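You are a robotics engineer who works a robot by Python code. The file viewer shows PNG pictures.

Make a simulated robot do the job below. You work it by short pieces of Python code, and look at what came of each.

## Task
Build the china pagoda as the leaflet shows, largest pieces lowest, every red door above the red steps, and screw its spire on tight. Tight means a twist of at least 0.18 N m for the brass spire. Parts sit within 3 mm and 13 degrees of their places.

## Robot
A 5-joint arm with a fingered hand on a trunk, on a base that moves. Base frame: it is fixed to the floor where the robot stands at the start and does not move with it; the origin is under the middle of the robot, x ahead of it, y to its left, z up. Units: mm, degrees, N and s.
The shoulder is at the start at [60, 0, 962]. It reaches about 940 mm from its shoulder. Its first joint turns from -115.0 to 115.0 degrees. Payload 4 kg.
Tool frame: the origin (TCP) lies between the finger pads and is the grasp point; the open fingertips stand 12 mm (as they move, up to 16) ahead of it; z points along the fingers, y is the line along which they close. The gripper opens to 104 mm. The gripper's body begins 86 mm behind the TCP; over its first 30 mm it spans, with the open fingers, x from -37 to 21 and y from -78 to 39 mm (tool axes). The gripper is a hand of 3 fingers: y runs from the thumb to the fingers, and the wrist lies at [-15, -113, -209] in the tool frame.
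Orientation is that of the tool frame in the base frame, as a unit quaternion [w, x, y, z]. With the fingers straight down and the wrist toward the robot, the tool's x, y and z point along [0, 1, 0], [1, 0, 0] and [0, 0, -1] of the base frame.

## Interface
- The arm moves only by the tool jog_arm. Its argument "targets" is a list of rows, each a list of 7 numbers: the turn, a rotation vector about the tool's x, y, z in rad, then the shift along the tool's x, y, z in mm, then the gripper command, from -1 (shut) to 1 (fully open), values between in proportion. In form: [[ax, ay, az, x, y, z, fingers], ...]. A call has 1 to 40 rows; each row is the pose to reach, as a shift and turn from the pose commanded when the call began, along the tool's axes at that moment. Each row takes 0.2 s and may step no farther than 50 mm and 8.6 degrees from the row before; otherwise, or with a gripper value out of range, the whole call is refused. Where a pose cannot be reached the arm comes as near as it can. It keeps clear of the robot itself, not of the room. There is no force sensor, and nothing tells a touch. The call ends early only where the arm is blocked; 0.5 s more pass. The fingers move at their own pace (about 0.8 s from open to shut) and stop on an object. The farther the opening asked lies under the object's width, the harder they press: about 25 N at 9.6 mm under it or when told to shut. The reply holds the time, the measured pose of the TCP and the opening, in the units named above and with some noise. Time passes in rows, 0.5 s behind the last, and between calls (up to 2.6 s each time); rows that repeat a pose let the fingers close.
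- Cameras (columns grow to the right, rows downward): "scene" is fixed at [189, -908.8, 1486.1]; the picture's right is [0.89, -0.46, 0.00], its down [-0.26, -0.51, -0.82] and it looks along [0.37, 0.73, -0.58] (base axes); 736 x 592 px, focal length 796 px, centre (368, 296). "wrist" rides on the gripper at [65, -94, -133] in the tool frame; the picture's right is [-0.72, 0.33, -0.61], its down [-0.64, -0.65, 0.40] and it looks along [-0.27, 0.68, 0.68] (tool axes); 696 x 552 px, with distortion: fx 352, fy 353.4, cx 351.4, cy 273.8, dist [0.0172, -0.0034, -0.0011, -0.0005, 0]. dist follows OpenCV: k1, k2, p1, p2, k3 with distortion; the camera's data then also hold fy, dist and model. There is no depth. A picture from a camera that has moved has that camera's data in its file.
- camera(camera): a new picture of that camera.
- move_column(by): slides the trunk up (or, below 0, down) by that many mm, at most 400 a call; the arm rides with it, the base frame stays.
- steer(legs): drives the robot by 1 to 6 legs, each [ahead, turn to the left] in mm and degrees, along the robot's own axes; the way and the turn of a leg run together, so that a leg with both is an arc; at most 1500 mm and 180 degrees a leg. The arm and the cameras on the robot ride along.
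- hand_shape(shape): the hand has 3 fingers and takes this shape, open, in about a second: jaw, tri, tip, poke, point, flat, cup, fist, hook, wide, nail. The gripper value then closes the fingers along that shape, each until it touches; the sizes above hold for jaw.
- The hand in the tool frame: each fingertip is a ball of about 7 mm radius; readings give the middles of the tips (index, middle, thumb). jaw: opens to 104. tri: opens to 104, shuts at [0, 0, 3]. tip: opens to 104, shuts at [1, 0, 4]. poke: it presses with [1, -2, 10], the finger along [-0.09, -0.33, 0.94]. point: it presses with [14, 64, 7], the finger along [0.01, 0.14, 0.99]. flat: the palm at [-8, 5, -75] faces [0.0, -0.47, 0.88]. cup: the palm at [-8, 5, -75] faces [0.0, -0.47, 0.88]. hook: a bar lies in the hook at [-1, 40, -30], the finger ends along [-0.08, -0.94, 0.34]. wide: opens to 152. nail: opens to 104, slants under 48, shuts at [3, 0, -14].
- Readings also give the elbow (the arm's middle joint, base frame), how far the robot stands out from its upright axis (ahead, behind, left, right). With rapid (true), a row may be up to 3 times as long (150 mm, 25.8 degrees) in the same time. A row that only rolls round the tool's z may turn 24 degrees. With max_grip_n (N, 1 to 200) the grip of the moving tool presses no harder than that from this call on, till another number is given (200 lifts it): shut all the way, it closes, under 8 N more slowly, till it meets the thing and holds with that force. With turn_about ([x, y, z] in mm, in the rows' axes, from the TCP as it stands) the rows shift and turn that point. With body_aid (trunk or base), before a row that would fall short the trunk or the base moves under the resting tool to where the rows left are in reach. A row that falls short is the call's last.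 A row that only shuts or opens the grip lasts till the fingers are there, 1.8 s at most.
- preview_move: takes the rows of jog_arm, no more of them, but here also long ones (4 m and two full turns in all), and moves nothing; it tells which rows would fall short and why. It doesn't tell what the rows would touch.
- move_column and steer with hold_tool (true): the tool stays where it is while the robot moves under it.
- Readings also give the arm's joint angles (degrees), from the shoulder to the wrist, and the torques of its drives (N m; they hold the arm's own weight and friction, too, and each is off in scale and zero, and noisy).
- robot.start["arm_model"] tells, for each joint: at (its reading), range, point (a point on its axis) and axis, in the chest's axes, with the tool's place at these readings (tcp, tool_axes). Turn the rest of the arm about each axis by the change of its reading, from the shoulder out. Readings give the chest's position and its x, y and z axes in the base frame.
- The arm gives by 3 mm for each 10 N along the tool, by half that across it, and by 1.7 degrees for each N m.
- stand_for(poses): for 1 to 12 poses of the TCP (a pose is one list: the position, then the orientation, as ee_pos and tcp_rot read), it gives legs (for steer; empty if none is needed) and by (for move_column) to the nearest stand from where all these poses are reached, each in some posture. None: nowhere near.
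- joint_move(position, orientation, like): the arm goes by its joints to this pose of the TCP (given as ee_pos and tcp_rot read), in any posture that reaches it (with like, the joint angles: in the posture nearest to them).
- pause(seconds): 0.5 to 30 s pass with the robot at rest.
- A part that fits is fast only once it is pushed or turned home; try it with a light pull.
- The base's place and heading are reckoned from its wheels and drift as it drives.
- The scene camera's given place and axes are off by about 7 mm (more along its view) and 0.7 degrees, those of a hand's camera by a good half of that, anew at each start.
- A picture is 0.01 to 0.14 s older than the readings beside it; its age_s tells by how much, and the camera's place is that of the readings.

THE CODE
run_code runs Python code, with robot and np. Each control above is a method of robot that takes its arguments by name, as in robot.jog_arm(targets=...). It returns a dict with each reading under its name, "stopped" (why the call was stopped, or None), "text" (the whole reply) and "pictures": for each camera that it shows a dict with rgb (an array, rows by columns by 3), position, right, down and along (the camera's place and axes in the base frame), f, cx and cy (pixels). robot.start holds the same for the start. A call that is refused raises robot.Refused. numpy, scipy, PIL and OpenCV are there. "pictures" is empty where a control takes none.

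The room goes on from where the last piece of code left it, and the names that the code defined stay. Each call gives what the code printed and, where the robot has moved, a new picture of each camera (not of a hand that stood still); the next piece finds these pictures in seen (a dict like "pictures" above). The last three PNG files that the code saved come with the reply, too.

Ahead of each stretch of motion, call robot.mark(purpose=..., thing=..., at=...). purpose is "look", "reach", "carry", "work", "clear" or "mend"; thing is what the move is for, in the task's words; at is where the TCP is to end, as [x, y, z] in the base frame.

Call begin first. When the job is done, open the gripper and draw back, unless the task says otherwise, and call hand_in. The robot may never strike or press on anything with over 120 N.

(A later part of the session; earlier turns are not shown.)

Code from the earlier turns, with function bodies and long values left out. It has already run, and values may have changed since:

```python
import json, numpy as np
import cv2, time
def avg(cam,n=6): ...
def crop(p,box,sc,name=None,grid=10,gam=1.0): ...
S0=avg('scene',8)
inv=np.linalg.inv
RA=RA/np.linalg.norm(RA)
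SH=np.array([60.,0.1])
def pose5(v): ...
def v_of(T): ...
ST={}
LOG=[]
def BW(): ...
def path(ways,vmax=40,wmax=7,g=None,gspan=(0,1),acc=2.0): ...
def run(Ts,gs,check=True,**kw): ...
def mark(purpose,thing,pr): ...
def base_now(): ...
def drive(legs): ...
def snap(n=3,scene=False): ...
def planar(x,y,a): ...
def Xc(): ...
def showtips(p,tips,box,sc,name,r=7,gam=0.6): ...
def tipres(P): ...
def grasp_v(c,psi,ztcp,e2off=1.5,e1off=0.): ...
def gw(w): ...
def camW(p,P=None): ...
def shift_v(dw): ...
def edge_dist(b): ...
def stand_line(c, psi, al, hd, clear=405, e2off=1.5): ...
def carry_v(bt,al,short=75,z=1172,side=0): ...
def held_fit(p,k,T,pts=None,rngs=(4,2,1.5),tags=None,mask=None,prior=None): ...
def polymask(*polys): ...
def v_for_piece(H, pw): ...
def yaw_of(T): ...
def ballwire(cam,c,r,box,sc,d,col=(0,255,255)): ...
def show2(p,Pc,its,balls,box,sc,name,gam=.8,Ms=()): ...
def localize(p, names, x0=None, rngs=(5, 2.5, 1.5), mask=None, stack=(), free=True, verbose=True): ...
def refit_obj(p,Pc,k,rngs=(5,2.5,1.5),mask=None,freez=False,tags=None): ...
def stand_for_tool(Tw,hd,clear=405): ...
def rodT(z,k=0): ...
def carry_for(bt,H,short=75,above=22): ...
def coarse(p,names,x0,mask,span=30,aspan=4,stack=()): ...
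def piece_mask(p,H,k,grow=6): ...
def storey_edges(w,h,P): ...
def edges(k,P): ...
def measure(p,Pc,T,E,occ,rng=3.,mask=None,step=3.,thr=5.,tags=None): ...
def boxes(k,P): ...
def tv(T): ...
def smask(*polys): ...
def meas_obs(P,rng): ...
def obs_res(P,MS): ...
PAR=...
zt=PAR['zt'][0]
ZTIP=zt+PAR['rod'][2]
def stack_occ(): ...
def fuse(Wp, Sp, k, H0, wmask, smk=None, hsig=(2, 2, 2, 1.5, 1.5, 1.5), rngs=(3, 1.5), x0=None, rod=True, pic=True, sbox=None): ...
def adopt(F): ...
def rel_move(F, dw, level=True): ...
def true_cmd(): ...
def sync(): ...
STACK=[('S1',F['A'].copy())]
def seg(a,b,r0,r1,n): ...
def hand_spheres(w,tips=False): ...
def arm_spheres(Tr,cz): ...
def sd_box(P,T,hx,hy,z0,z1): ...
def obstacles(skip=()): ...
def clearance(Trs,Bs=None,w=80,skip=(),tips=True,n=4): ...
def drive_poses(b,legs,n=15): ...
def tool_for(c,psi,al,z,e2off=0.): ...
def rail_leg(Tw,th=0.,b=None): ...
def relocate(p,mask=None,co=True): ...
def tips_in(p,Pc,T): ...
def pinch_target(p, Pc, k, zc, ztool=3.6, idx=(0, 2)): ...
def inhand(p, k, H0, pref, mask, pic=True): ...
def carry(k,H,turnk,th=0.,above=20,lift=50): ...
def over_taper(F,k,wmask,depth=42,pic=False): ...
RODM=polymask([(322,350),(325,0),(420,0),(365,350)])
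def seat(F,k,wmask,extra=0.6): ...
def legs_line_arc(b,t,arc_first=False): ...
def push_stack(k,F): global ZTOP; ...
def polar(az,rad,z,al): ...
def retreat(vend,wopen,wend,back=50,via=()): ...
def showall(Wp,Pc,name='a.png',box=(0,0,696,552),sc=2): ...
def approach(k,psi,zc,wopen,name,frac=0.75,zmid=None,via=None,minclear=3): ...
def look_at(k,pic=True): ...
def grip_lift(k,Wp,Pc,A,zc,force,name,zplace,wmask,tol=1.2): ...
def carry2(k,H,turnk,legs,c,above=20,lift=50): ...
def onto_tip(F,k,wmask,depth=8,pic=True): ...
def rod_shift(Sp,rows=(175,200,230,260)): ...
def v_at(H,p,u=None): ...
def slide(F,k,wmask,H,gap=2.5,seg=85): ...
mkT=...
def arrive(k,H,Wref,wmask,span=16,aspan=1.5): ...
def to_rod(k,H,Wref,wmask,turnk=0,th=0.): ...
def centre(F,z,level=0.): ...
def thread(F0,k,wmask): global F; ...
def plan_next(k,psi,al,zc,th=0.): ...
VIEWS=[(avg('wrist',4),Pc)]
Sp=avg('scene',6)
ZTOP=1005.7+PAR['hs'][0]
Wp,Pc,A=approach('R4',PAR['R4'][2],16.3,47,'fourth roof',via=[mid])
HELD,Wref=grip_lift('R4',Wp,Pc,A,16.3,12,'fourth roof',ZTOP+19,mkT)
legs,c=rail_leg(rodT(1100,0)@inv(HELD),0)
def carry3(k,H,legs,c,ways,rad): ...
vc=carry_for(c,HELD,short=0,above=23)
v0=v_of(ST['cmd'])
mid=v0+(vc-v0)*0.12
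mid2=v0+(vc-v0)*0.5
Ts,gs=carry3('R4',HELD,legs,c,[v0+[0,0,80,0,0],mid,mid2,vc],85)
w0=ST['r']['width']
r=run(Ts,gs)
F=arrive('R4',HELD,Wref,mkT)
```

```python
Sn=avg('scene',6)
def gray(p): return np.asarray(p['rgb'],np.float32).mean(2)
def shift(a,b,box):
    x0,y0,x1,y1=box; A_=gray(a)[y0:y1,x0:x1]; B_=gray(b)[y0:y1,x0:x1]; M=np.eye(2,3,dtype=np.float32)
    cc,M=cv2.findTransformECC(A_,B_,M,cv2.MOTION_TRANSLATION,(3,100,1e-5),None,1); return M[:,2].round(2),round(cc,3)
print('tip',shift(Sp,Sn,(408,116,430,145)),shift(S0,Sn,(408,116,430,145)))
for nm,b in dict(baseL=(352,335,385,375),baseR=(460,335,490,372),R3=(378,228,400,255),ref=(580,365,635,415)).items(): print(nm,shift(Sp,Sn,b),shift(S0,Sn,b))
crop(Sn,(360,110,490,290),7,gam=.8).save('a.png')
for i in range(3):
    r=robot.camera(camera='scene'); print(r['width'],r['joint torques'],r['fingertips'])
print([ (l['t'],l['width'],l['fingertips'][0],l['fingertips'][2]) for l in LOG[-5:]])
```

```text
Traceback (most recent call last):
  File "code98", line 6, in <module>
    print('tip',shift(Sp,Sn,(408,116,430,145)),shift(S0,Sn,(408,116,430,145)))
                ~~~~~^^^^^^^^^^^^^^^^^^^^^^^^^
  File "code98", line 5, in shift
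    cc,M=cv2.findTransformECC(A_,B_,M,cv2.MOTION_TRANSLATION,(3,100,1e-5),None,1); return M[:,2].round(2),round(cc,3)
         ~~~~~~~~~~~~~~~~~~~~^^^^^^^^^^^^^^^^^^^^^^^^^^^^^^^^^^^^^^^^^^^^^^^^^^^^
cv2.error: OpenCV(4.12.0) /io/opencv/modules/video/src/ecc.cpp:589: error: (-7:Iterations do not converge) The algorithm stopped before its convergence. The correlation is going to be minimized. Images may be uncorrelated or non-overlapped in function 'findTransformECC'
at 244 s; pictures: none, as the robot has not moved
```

```python
def shift(a,b,box):
    x0,y0,x1,y1=box; A_=gray(a)[y0:y1,x0:x1]; B_=gray(b)[y0:y1,x0:x1]; M=np.eye(2,3,dtype=np.float32)
    try: cc,M=cv2.findTransformECC(np.ascontiguousarray(A_),np.ascontiguousarray(B_),M,cv2.MOTION_TRANSLATION,(3,100,1e-5),None,1)
    except cv2.error: return None
    return M[:,2].round(2),round(cc,3)
for nm,b in dict(tip=(408,116,430,140),baseL=(352,335,385,375),baseR=(460,335,490,372),R3=(378,228,400,255),ref=(580,365,635,415)).items(): print(nm,shift(Sp,Sn,b),shift(S0,Sn,b))
crop(Sn,(360,110,490,290),7,gam=.8).save('a.png')
for i in range(3):
    r=robot.camera(camera='scene'); print(r['width'],r['joint torques'],r['fingertips'])
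print([ (l['t'],l['width'],l['fingertips'][0],l['fingertips'][2]) for l in LOG[-5:]])
```

```text
tip None None
baseL (array([-6.12, -3.91], dtype=float32), 0.336) (array([-0.44, -0.39], dtype=float32), 0.881)
baseR (array([-0.53, 16.01], dtype=float32), 0.425) (array([-0.29, -0.26], dtype=float32), 0.848)
R3 (array([-1.61,  1.14], dtype=float32), 0.337) (array([1.42, 0.23], dtype=float32), 0.317)
ref (array([0.05, 0.03], dtype=float32), 0.986) (array([-0.15, -0.09], dtype=float32), 0.972)
Traceback (most recent call last):
  File "code99", line 9, in <module>
    r=robot.camera(camera='scene'); print(r['width'],r['joint torques'],r['fingertips'])
                                          ~^^^^^^^^^
KeyError: 'width'
at 244 s; pictures: a.png
```

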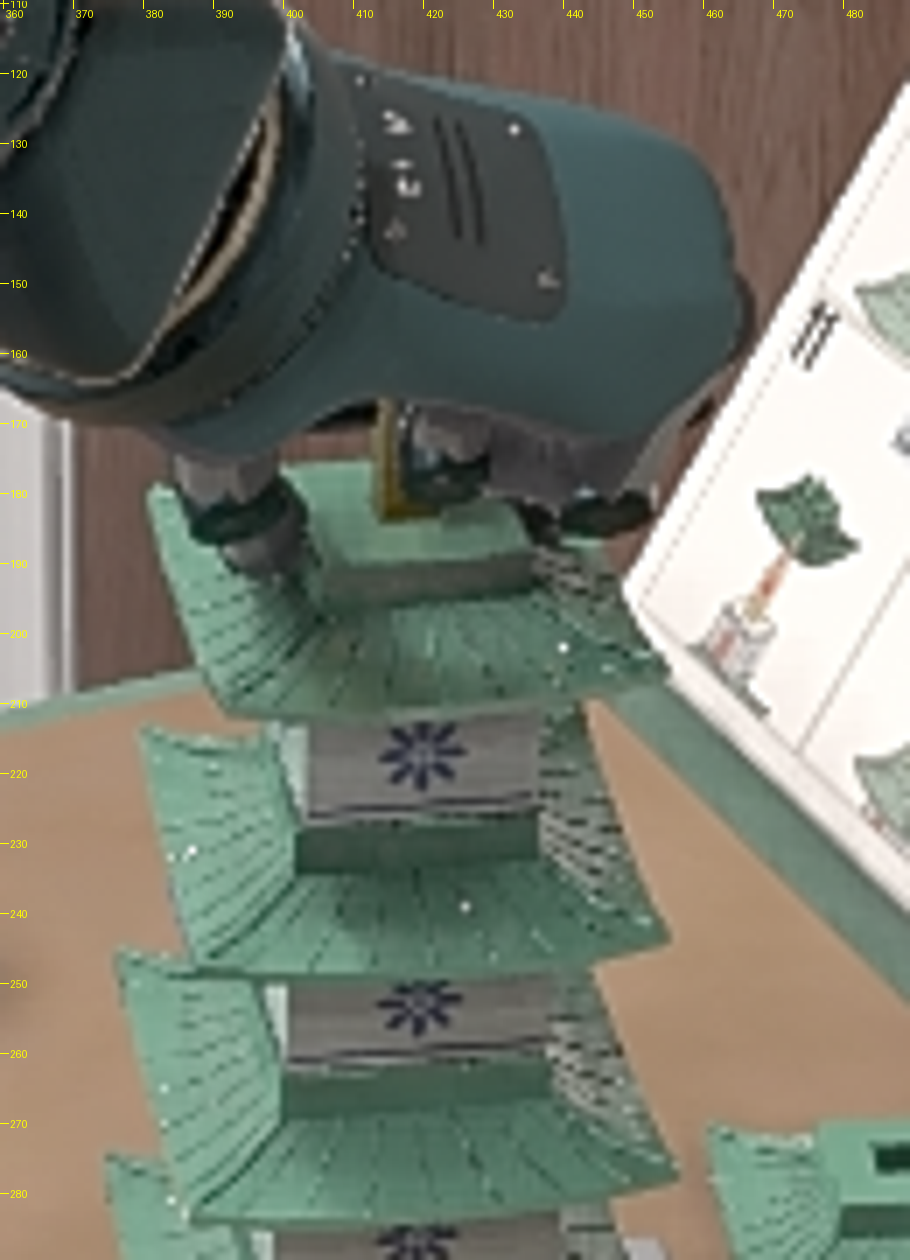

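```python
print([ (l['t'],l['width'],l['fingertips'][0],l['fingertips'][2]) for l in LOG[-5:] if 'width' in l])
dz=ZTOP+0.5-(F['A'][2,3]-0.5); print(dz)
r=run([pose5(shift_v([1.1,-0.2,dz*0.4])),pose5(shift_v([1.3,-0.2,dz]))],[-1,-1]); print(r['joint torques'])
Wp=snap(); F=fuse(Wp,None,'R4',F['H'],mkT|RODM,hsig=(1,1,1,.7,.7,.7))
```

```text
[(237.6, 29.4, [0.1, 21.1, 4.6], [1.4, -23.8, 3.5]), (239.0, 29.4, [0.1, 21.1, 4.6], [0.3, -24.3, 2.9]), (240.8, 29.2, [0.1, 21.1, 4.6], [0.5, -24.2, 2.3]), (242.8, 29.2, [0.2, 21.5, 3.3], [0.4, -24.0, 3.9]), (244.0, 33.1, [0.2, 21.5, 3.3], [0.4, -25.4, 2.8])]
-2.5441605571950276
t 244.7 stop None tcpW [ 631.11 -185.81 1052.3 ] err [-1.74  0.45  1.24] [-0.06  0.09 -0.07] w 32.0 q [68.6 16.7 89.9 23.  50.6] cz 961.0
[-0.62, -14.46, 1.57, -7.38, -0.14, -0.44, -0.03]
base [  20.52 -494.99   87.69] n 186 166 0 dH [-0.17 -0.23  0.68 -0.93 -0.78 -0.46] | off [-0.24 -0.33] z 1035.17 tilt [-0.81  1.34] yaw 0.04
at 245 s; pictures: scene, wrist, a.png
```

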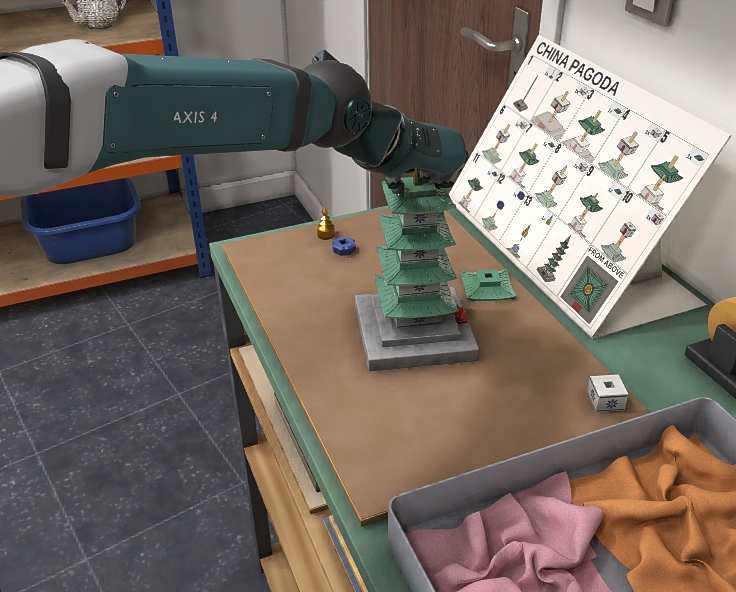

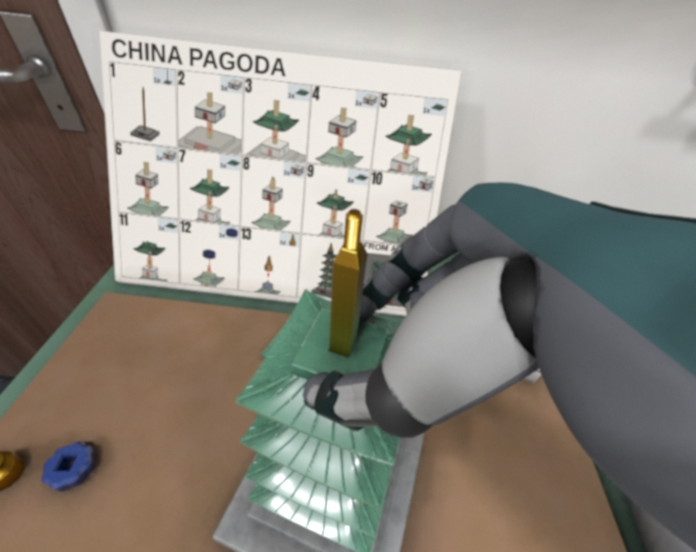

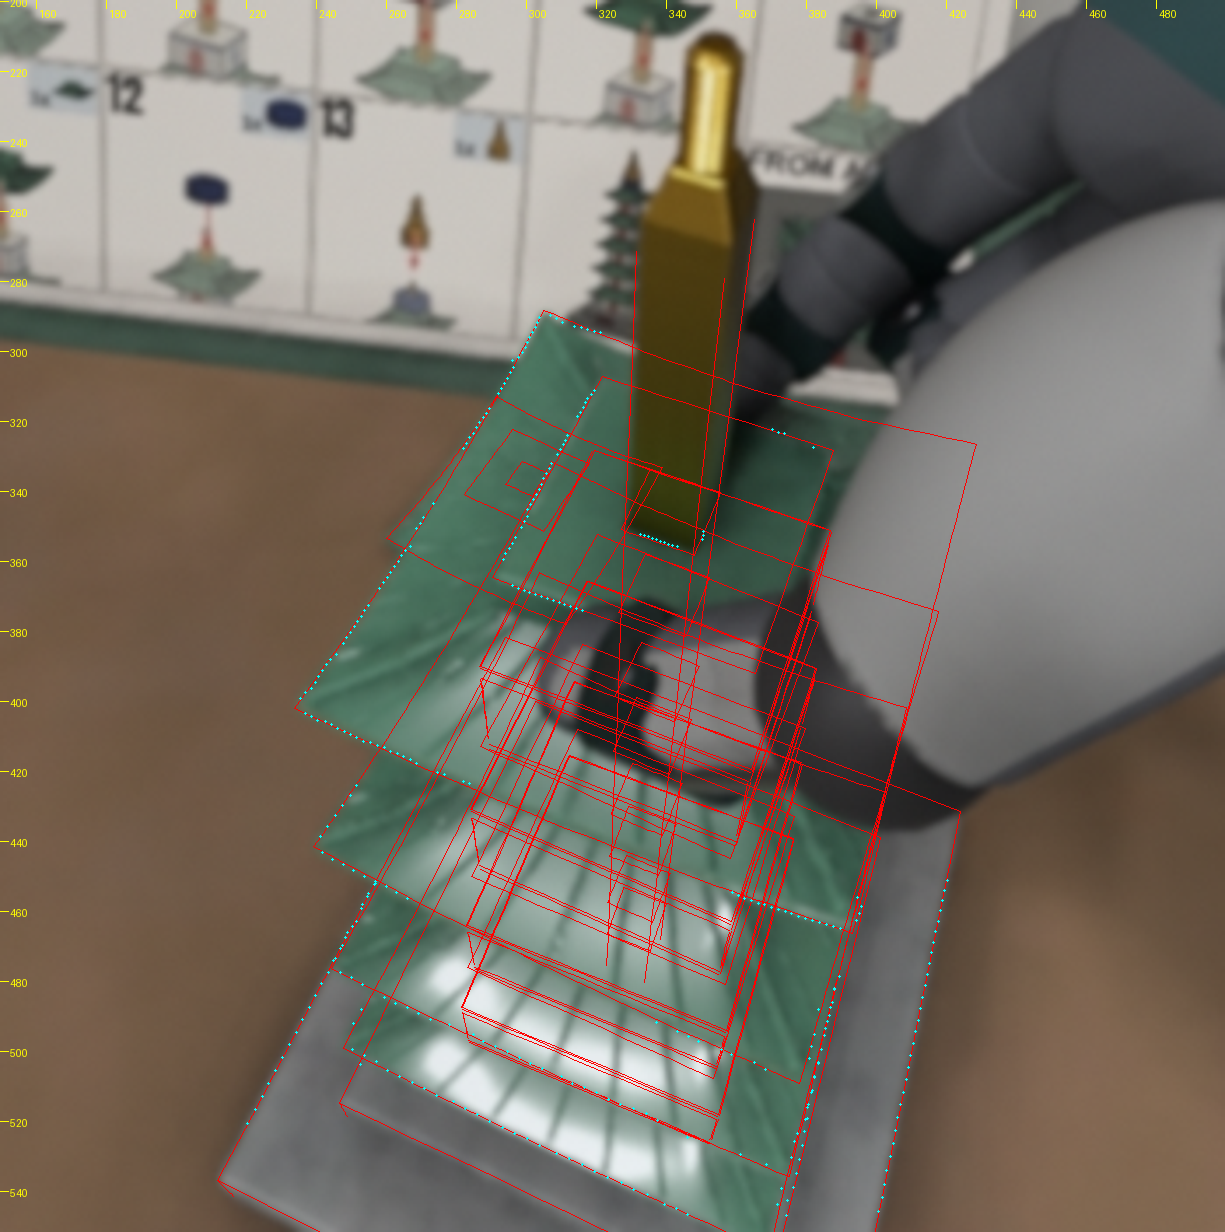

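```python
adopt(F); push_stack('R4',F); STACK[-1][1][2,3]=1032.7; ZTOP=1032.7+PAR['hr'][0]; print(ZTOP)
print(PAR['S5'])
for al in (18,22,26,30,34):
    print(al); legs,c,vg=plan_next('S5',PAR['S5'][2],al,16.5)
```

```text
1051.7784954828223
[ 762.75 -405.34  -22.83]
18
leg 5 0.0 to [  20.7  -490.45   87.69] edge 388 wrist dist 604 joint1 88.2
grasp v [ 112.88 -737.24  852.39   49.42   28.37] ik (array([88.23, 45.81, 70.59, 23.03, 28.36]), np.float64(0.004243318497183588))
clear [('table', 5.5, 0, 47), ('bin', 21.6, 0, 28), ('R3', 89.6, 0, 30), ('R4', 92.9, 1, 30), ('R2', 101.5, 0, 30), ('leaflet', 106.8, 0, 43)] reach 629
22
leg -51 0.0 to [  18.45 -546.19   87.69] edge 385 wrist dist 602 joint1 84.1
grasp v [ 168.67 -737.24  852.39   47.77   33.88] ik (array([84.09, 45.9 , 71.45, 20.42, 33.87]), np.float64(0.004372371645896939))
clear [('table', 4.9, 0, 47), ('bin', 18.5, 0, 27), ('R3', 98.7, 0, 30), ('R4', 102.0, 1, 30), ('leaflet', 106.8, 0, 43), ('R2', 110.1, 0, 30)] reach 625
26
leg -103 0.0 to [  16.39 -597.46   87.69] edge 383 wrist dist 603 joint1 80.3
grasp v [ 219.98 -737.24  852.39   45.87   39.02] ik (array([80.34, 46.55, 71.47, 17.86, 39.02]), np.float64(0.004320374893587289))
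clear [('table', 4.3, 0, 47), ('bin', 15.2, 0, 27), ('leaflet', 106.8, 0, 43), ('R3', 108.1, 0, 30), ('R4', 111.4, 1, 30), ('R2', 118.8, 0, 30)] reach 624
30
leg -150 0.0 to [  14.49 -644.46   87.69] edge 381 wrist dist 605 joint1 77.0
grasp v [ 267.02 -737.24  852.39   43.76   43.81] ik (array([76.96, 47.62, 70.86, 15.29, 43.81]), np.float64(0.0048840198229356336))
clear [('table', 3.7, 0, 47), ('bin', 12.0, 0, 27), ('leaflet', 106.9, 0, 43), ('R3', 117.5, 0, 30), ('R4', 121.0, 1, 30), ('base', 125.4, 0, 39)] reach 625
34
leg -193 0.0 to [  12.76 -687.42   87.69] edge 379 wrist dist 609 joint1 73.9
grasp v [ 310.01 -737.24  852.39   41.46   48.26] ik (array([73.95, 49.01, 69.8 , 12.66, 48.26]), np.float64(0.005297933854362675))
clear [('table', 3.2, 0, 47), ('bin', 7.8, 0, 26), ('leaflet', 107.0, 0, 43), ('base', 125.2, 0, 39), ('R3', 127.1, 0, 30), ('R4', 130.8, 1, 30)] reach 627
at 245 s; pictures: none, as the robot has not moved
```

```python
v,al=grasp_v(PAR['S5'],PAR['S5'][2],zt+19.7,2.2); d=v[:2]-SH; print(al,np.degrees(np.arctan2(d[1],d[0])),np.linalg.norm(d))
vend=polar(-73.5,650,1088,33)
Ts,gs=retreat(vend,46,46,back=42); print([(BW()@T)[:3,3].round(0).tolist() for T in Ts]); clearance(Ts[:3],w=46,skip=('R4',)); assert clearance(Ts[3:],w=46)>5
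mark('clear','fourth roof',vend[:3]); r=run(Ts,gs)
Wp=snap(); Pc=relocate(Wp,co=False)
v,al=grasp_v(PAR['S5'],PAR['S5'][2],zt+19.7,2.2); v0=v_of(ST['cmd']); mid=v0+(v-v0)*0.8; mid[2]=zt+135
Ts,gs=path([mid,v+[0,0,36,0,0],v+[0,0,9,0,0]],vmax=36); assert clearance(Ts[:-2],w=46,skip=('S5',))>15
Wp,Pc,A=approach('S5',PAR['S5'][2],16.5,46,'fifth storey',via=[mid])
```

```text
18.314161229306446 -85.5466041207571 739.5731698952823
[[633.0, -184.0, 1051.0], [630.0, -187.0, 1060.0], [626.0, -197.0, 1077.0], [627.0, -223.0, 1086.0], [638.0, -250.0, 1088.0], [648.0, -267.0, 1088.0], [653.0, -276.0, 1088.0]]
clear [('S4', 9.5, 0, 47), ('rod', 14.0, 0, 39), ('R3', 31.5, 0, 47), ('S3', 50.8, 0, 47)] reach 547
clear [('rod', 25.7, 0, 39), ('R4', 28.8, 0, 39), ('S4', 46.9, 0, 39), ('R3', 71.5, 0, 47)] reach 565
t 247.2 stop None tcpW [ 653.19 -274.59 1089.5 ] err [ 1.07 -0.11  1.5 ] [ 0.06 -0.06 -0.06] w 45.4 q [76.7 15.7 83.8 32.7 47.2] cz 960.9
loc [  21.13 -498.59   87.93] noise [ 0. -0. -0. -0.  0. -0.] n 98 med 0.177
clear [('bin', 39.3, 8, 45), ('table', 47.6, 8, 47), ('R4', 53.4, 0, 39), ('S4', 71.7, 0, 39)] reach 616
alpha 18.563566705727926 [87.87 45.69 70.94 22.6  29.16]
clear [('table', 5.4, 12, 47), ('bin', 22.3, 12, 27), ('R4', 53.4, 0, 39), ('S4', 71.7, 0, 39), ('rod', 72.1, 0, 39)] reach 616
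t 250.2 stop None tcpW [ 761.86 -408.84  853.7 ] err [-1.46  0.28  1.31] [ 0.01 -0.11 -0.13] w 45.4 q [87.9 45.6 70.9 22.7 29.1] cz 960.9
loc [  20.28 -500.24   88.11] noise [ 0.01 -0.   -0.03  0.    0.    0.  ] n 92 med 0.084
S5 [ 762.81 -405.37  -22.83   -0.11] n 185 med 0.103
tips on part [ 29.08  -1.78  17.93 -31.91  -2.41  19.72]
at 250 s; pictures: scene, wrist, a.png
```

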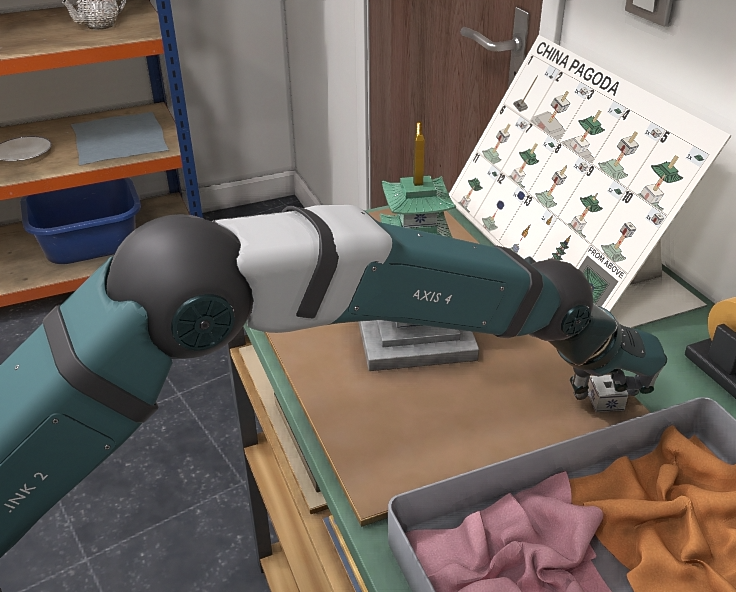

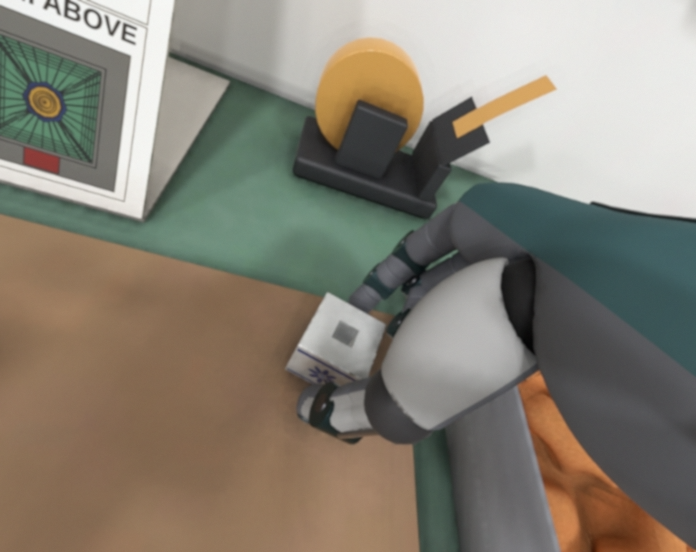

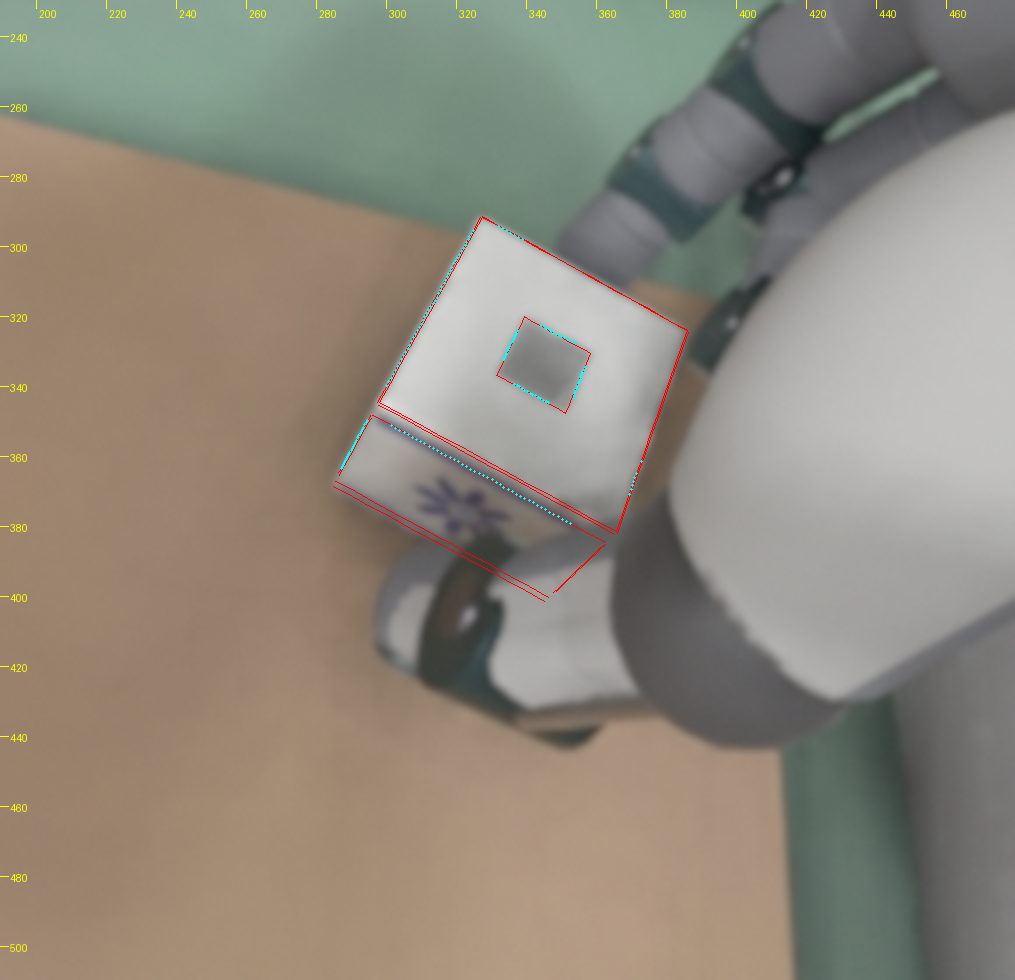

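```python
HELD,Wref=grip_lift('S5',Wp,Pc,A,16.5,14,'fifth storey',ZTOP+19,mkT)
```

```text
corr [ 2.63  0.52 -1.79]
t 252.5 stop None tcpW [ 762.33 -405.73  851.2 ] err [0.46 0.97 0.6 ] [-0.01 -0.11 -0.09] w 27.4 q [87.9 46.2 70.3 22.7 29.1] cz 960.9
loc [  18.99 -488.9    87.16] noise [ 0.01 -0.   -0.04 -0.    0.02 -0.  ] n 56 med 0.152
S5 [ 762.89 -405.45  -22.72   -0.26] n 114 med 0.165
tips on part [ 21.89   0.7   14.1  -22.02  -0.37  15.88]
t 254.0 stop None tcpW [ 763.38 -405.94  865.3 ] err [ 1.23  0.34 -0.3 ] [0.   0.06 0.01] w 27.4 q [87.8 45.5 69.1 24.7 29.2] cz 960.9
in hand: shift [ 0.23 -0.09 -0.15] turn [-0.09 -0.21  0.15]
at 254 s; pictures: scene, wrist, a.png
```

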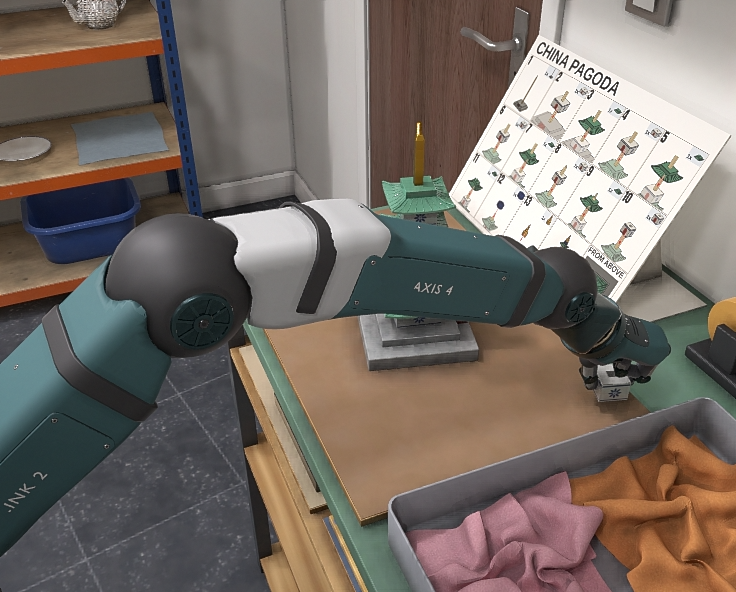

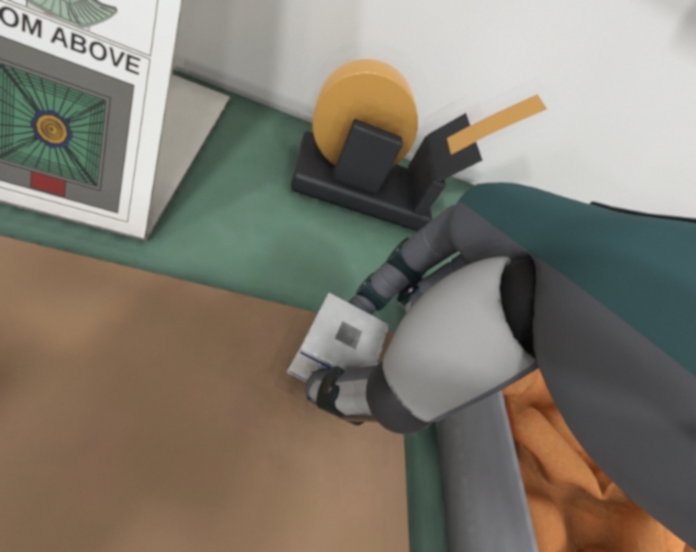

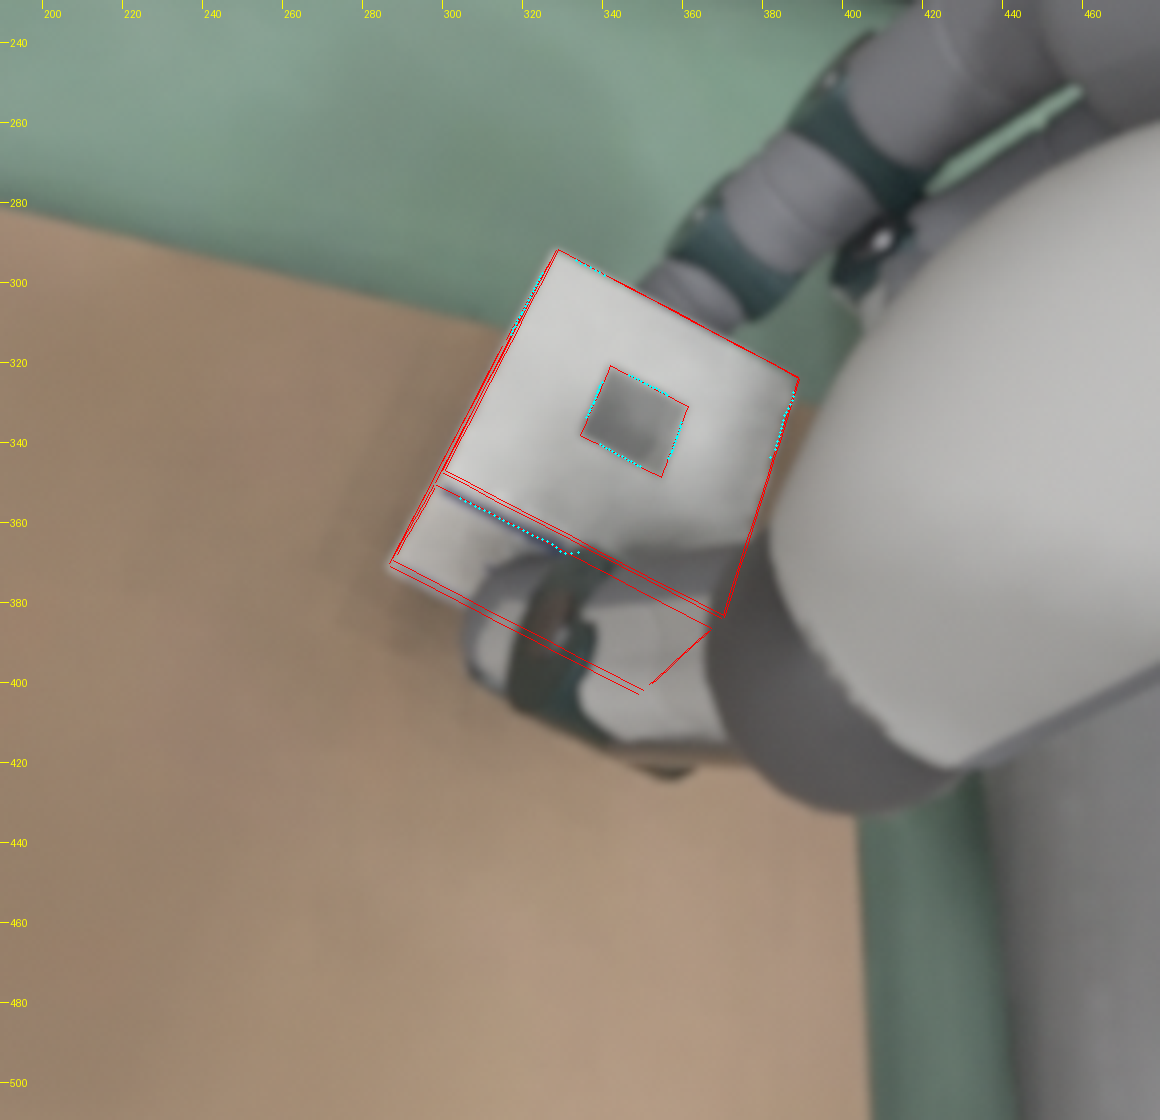

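```python
ST['D']=planar(20.5,-496.3,87.77)@inv(ST['B'])
legs,c=rail_leg(rodT(1100,0)@inv(HELD),0); Ts,gs=carry2('S5',HELD,0,legs,c,above=22)
w0=ST['r']['width']; r=run(Ts,gs); assert abs(r['width']-w0)<2.5
drive(legs); F=arrive('S5',HELD,Wref,mkT)
```

```text
leg 195 0 to [  28.09 -301.41   87.77] edge 397 wrist dist 466 joint1 85.3
clear [('bin', 63.8, 0, 47), ('table', 89.0, 0, 47), ('R4', 104.8, 0, 30), ('R3', 126.5, 0, 30)] reach 634
clear [('rod', 29.6, 39, 47), ('R4', 102.7, 39, 47), ('S4', 123.1, 39, 47), ('R3', 149.5, 39, 47)] reach 615
part to rod 201.24008911619222 edge 387.50494275099726
t 256.8 stop None tcpW [ 624.17 -379.32 1168.4 ] err [ 0.28 -1.66 -0.34] [-0.05  0.16  0.19] w 27.3 q [85.3 14.2 68.8 56.3 29.6] cz 960.9
aim [  27.99 -301.4    87.77] odo [  28.59 -302.8    87.63] stop None
t 258.7 stop None tcpW [ 631.41 -187.55 1167.6 ] err [ 0.01 -0.43 -1.14] [-0.12  0.08  0.2 ] w 27.0 q [85.3 14.2 68.8 56.3 29.6] cz 961.6
sync [ 0.79 -0.02 -0.71] 0.5
in hand: shift [-1.49  0.94  1.58] turn [ 0.57  1.43 -1.67]
coarse [-0.85 -0.59  0.15] [-10.6 -10.6 -10.6 -10.6 -10.6]
base [  27.41 -304.36   87.72] n 373 98 111 dH [-0.55  0.58  0.77  0.06  0.57 -0.72] | off [ 0.1  -2.43] z 1149.88 tilt [ 0.26 -0.42] yaw -1.01
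at 259 s; pictures: scene, wrist, a.png, b.png
```

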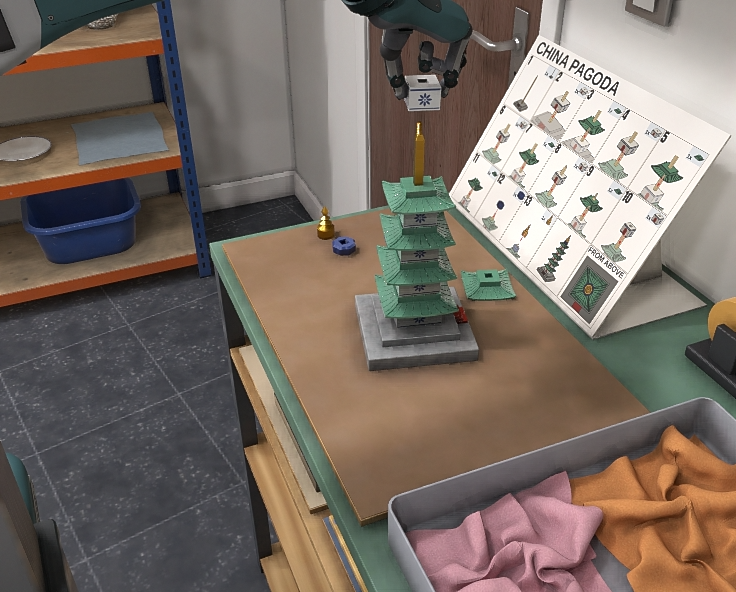

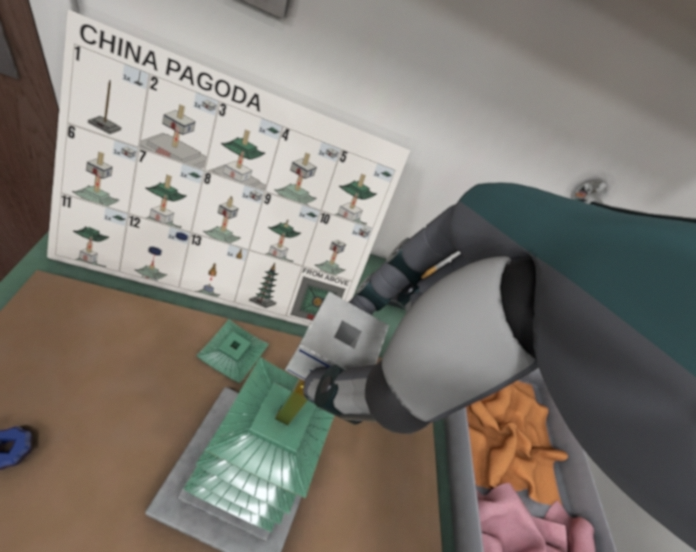

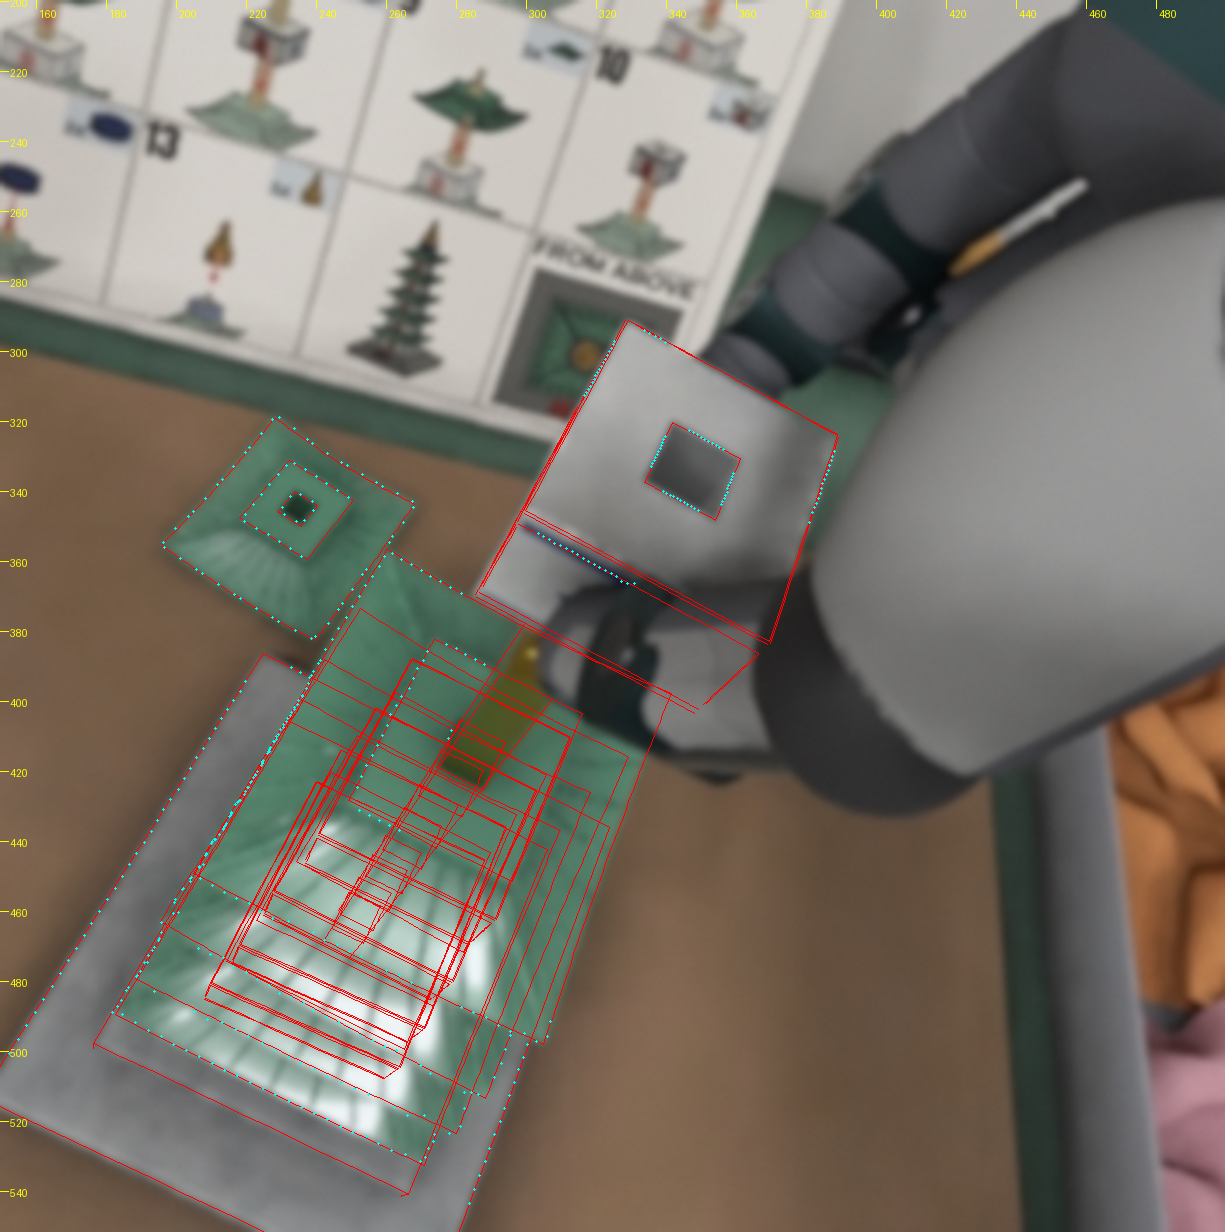

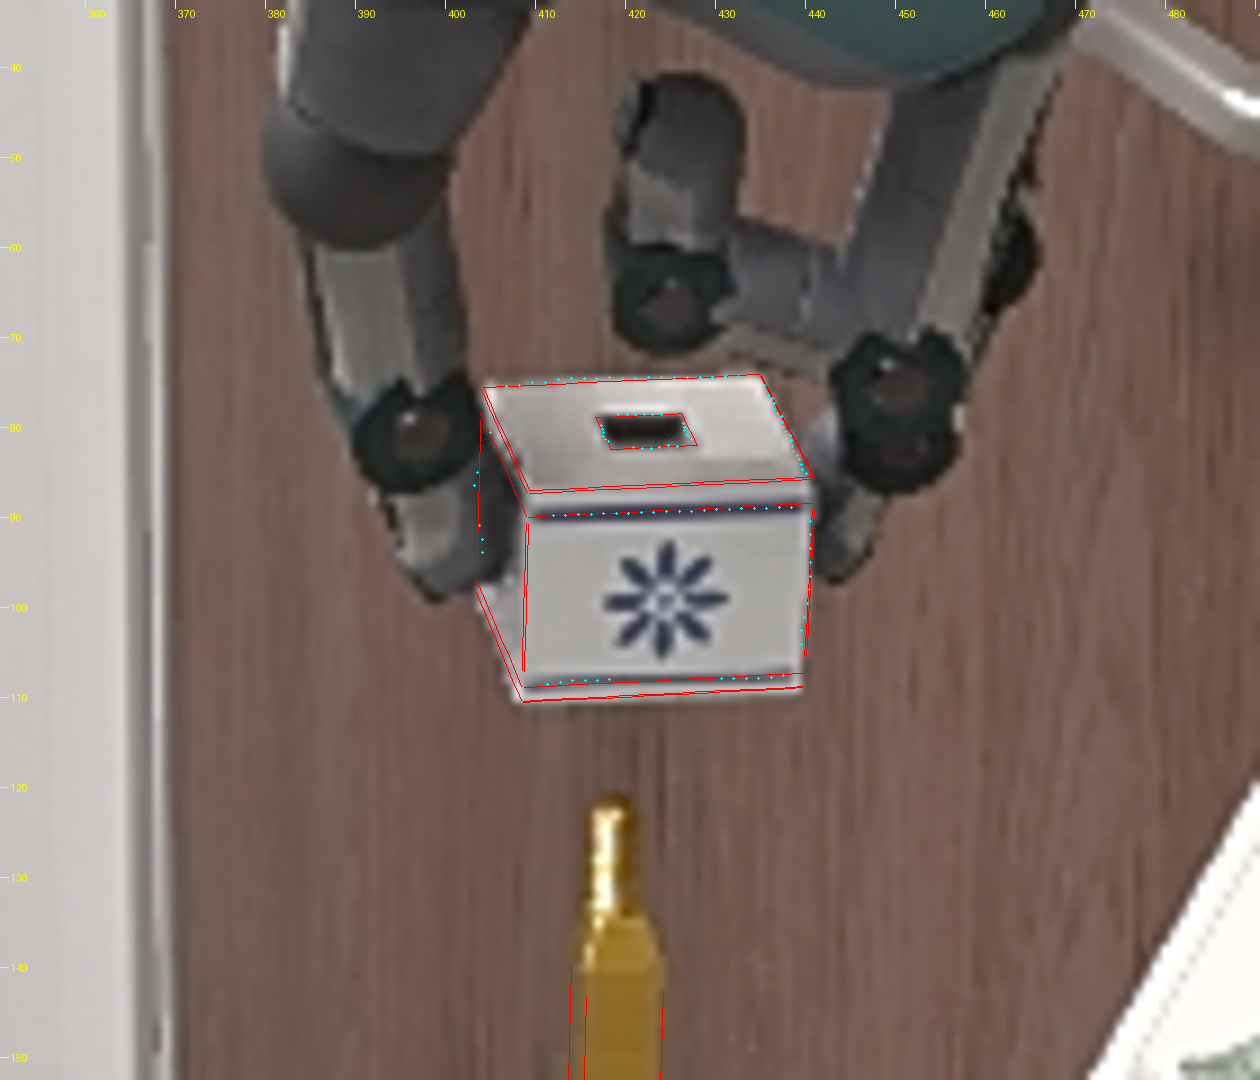

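```python
thread(F,'S5',mkT)
```

```text
t 260.4 stop None tcpW [ 631.87 -184.17 1137.7 ] err [ 0.53 -2.19 -0.41] [0.14 0.2  0.22] w 27.0 q [85.  13.4 74.9 51.1 29.4] cz 961.6
base [  27.24 -303.36   87.64] n 370 96 111 dH [-0.23  0.13  0.08  0.18  0.31 -0.34] | off [0.65 1.19] z 1119.48 tilt [ 0.58 -0.66] yaw -0.91
t 262.3 stop None tcpW [ 630.63 -184.54 1102.5 ] err [ 0.98 -1.46 -0.07] [0.07 0.15 0.21] w 26.6 q [85.1 12.7 81.5 45.1 29.4] cz 961.6
[0.27, -14.79, 1.46, -8.4, -0.13, -0.77, 0.03] [-0.22, -14.08, 1.44, -8.25, -0.13, -0.81, 0.03]
base [  28.19 -303.01   87.63] n 331 41 87 dH [-0.47  0.02  0.02  0.11  0.28 -0.25] | off [0.11 0.35] z 1084.35 tilt [ 0.62 -0.54] yaw -0.88
t 263.5 stop None tcpW [ 628.33 -184.45 1074.6 ] err [0.88 1.05 2.1 ] [0.07 0.15 0.21] w 26.5 q [85.1 12.4 86.5 40.3 29.3] cz 961.7
[0.11, -13.18, 1.43, -7.93, -0.15, -0.19, -0.08]
DRAG
base [  28.16 -302.86   87.56] n 326 44 0 dH [-0.04  0.15  0.2   0.01 -0.02  0.08] | off [-0.48 -0.35] z 1056.37 tilt [ 0.44 -0.36] yaw -0.62
seat 1051.7784954828223
at 263 s; pictures: scene, wrist, a.png
```

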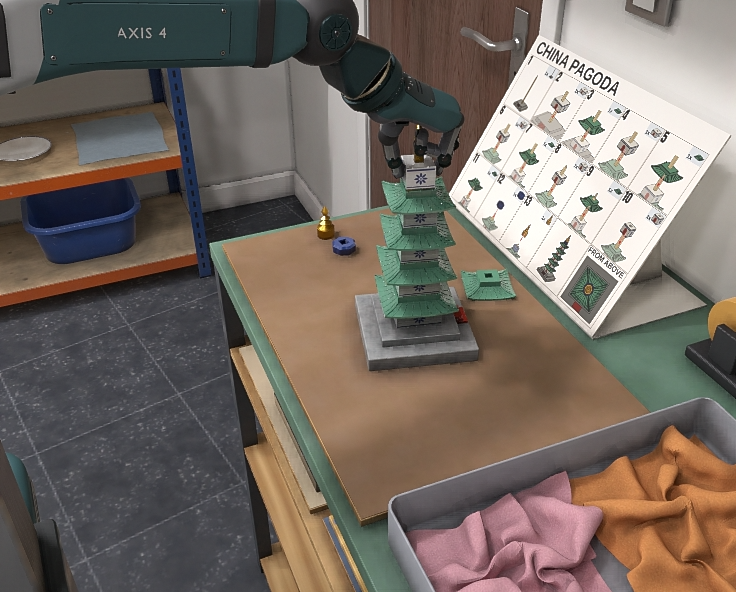

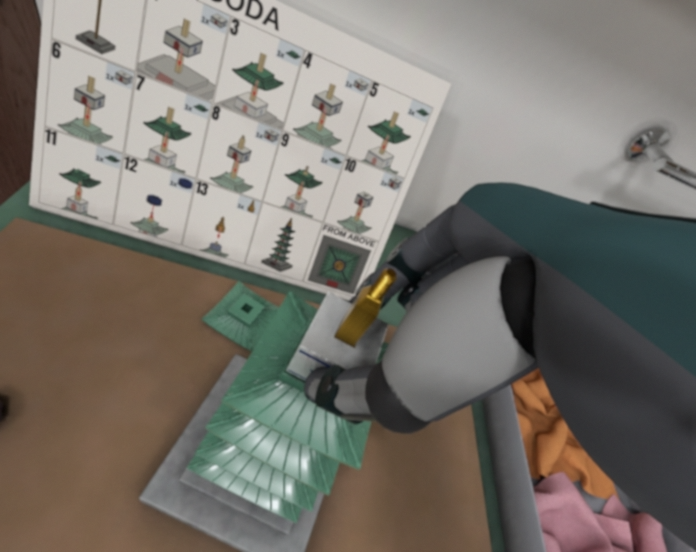

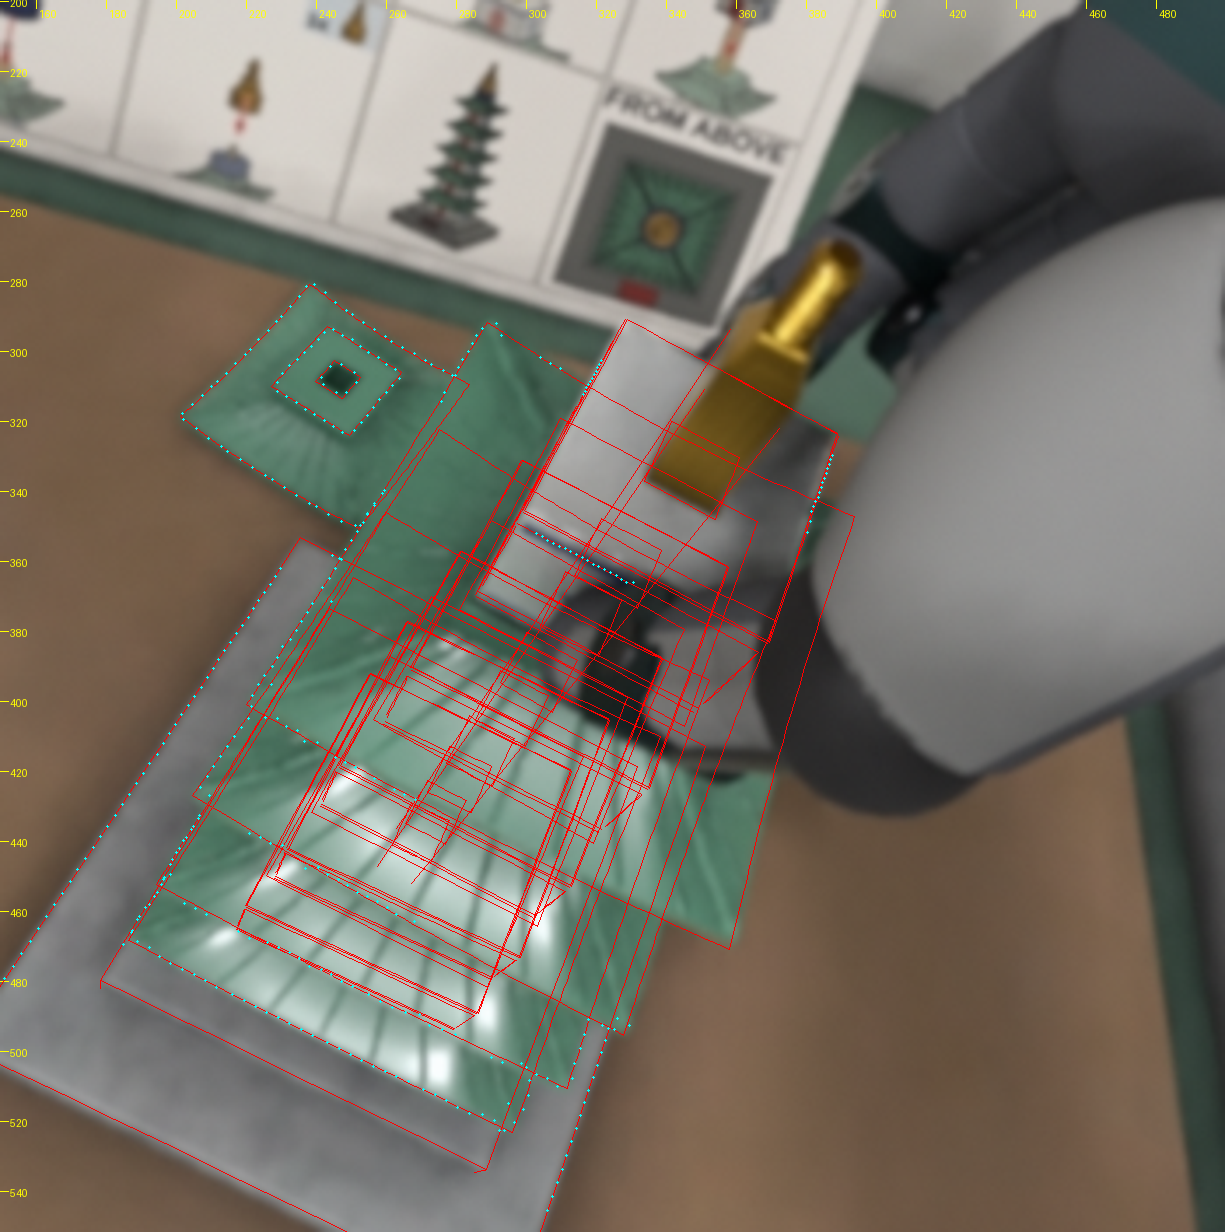

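```python
r=run([pose5(shift_v([1.2,0.5,1.2])),pose5(shift_v([1.4,0.5,-0.5])),pose5(shift_v([1.4,0.5,-2.2]))],[-1]*3); print(r['joint torques'])
Wp=snap(); F=fuse(Wp,avg('scene',3),'S5',F['H'],mkT|RODM,hsig=(1,1,1,.7,.7,.7),pic=False)
print(PAR['R5'])
for psi in (PAR['R5'][2]-90,PAR['R5'][2],PAR['R5'][2]+90):
  for al in (-30,-15,0,15,30,45,60):
    Tw=tool_for(PAR['R5'],psi,al,zt+19.5,2.2); rr=Tw[:3,:3]@RA; print(round(psi),al,'az',round(np.degrees(np.arctan2(rr[1],rr[0])),1))
```

```text
t 264.5 stop None tcpW [ 630.4  -184.93 1071.7 ] err [-0.04 -0.18  1.4 ] [-0.02  0.24  0.24] w 26.5 q [85.1 12.8 86.4 40.1 29.3] cz 961.6
[0.98, -13.27, 1.32, -8.62, -0.18, -1.04, -0.02]
base [  27.61 -303.57   87.6 ] n 316 41 81 dH [-0.61 -0.13 -0.28  0.37  0.26 -0.35] | off [0.12 0.31] z 1053.62 tilt [ 0.4  -0.76] yaw -0.95
[ 776.29 -141.57  -24.74]
-115 -30 az -148.3
-115 -15 az -133.7
-115 0 az -114.7
-115 15 az -95.8
-115 30 az -81.2
-115 45 az -71.6
-115 60 az -65.8
-25 -30 az -58.3
-25 -15 az -43.7
-25 0 az -24.7
-25 15 az -5.8
-25 30 az 8.8
-25 45 az 18.4
-25 60 az 24.2
65 -30 az 31.7
65 -15 az 46.3
65 0 az 65.3
65 15 az 84.2
65 30 az 98.8
65 45 az 108.4
65 60 az 114.2
at 264 s; pictures: scene, wrist
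```

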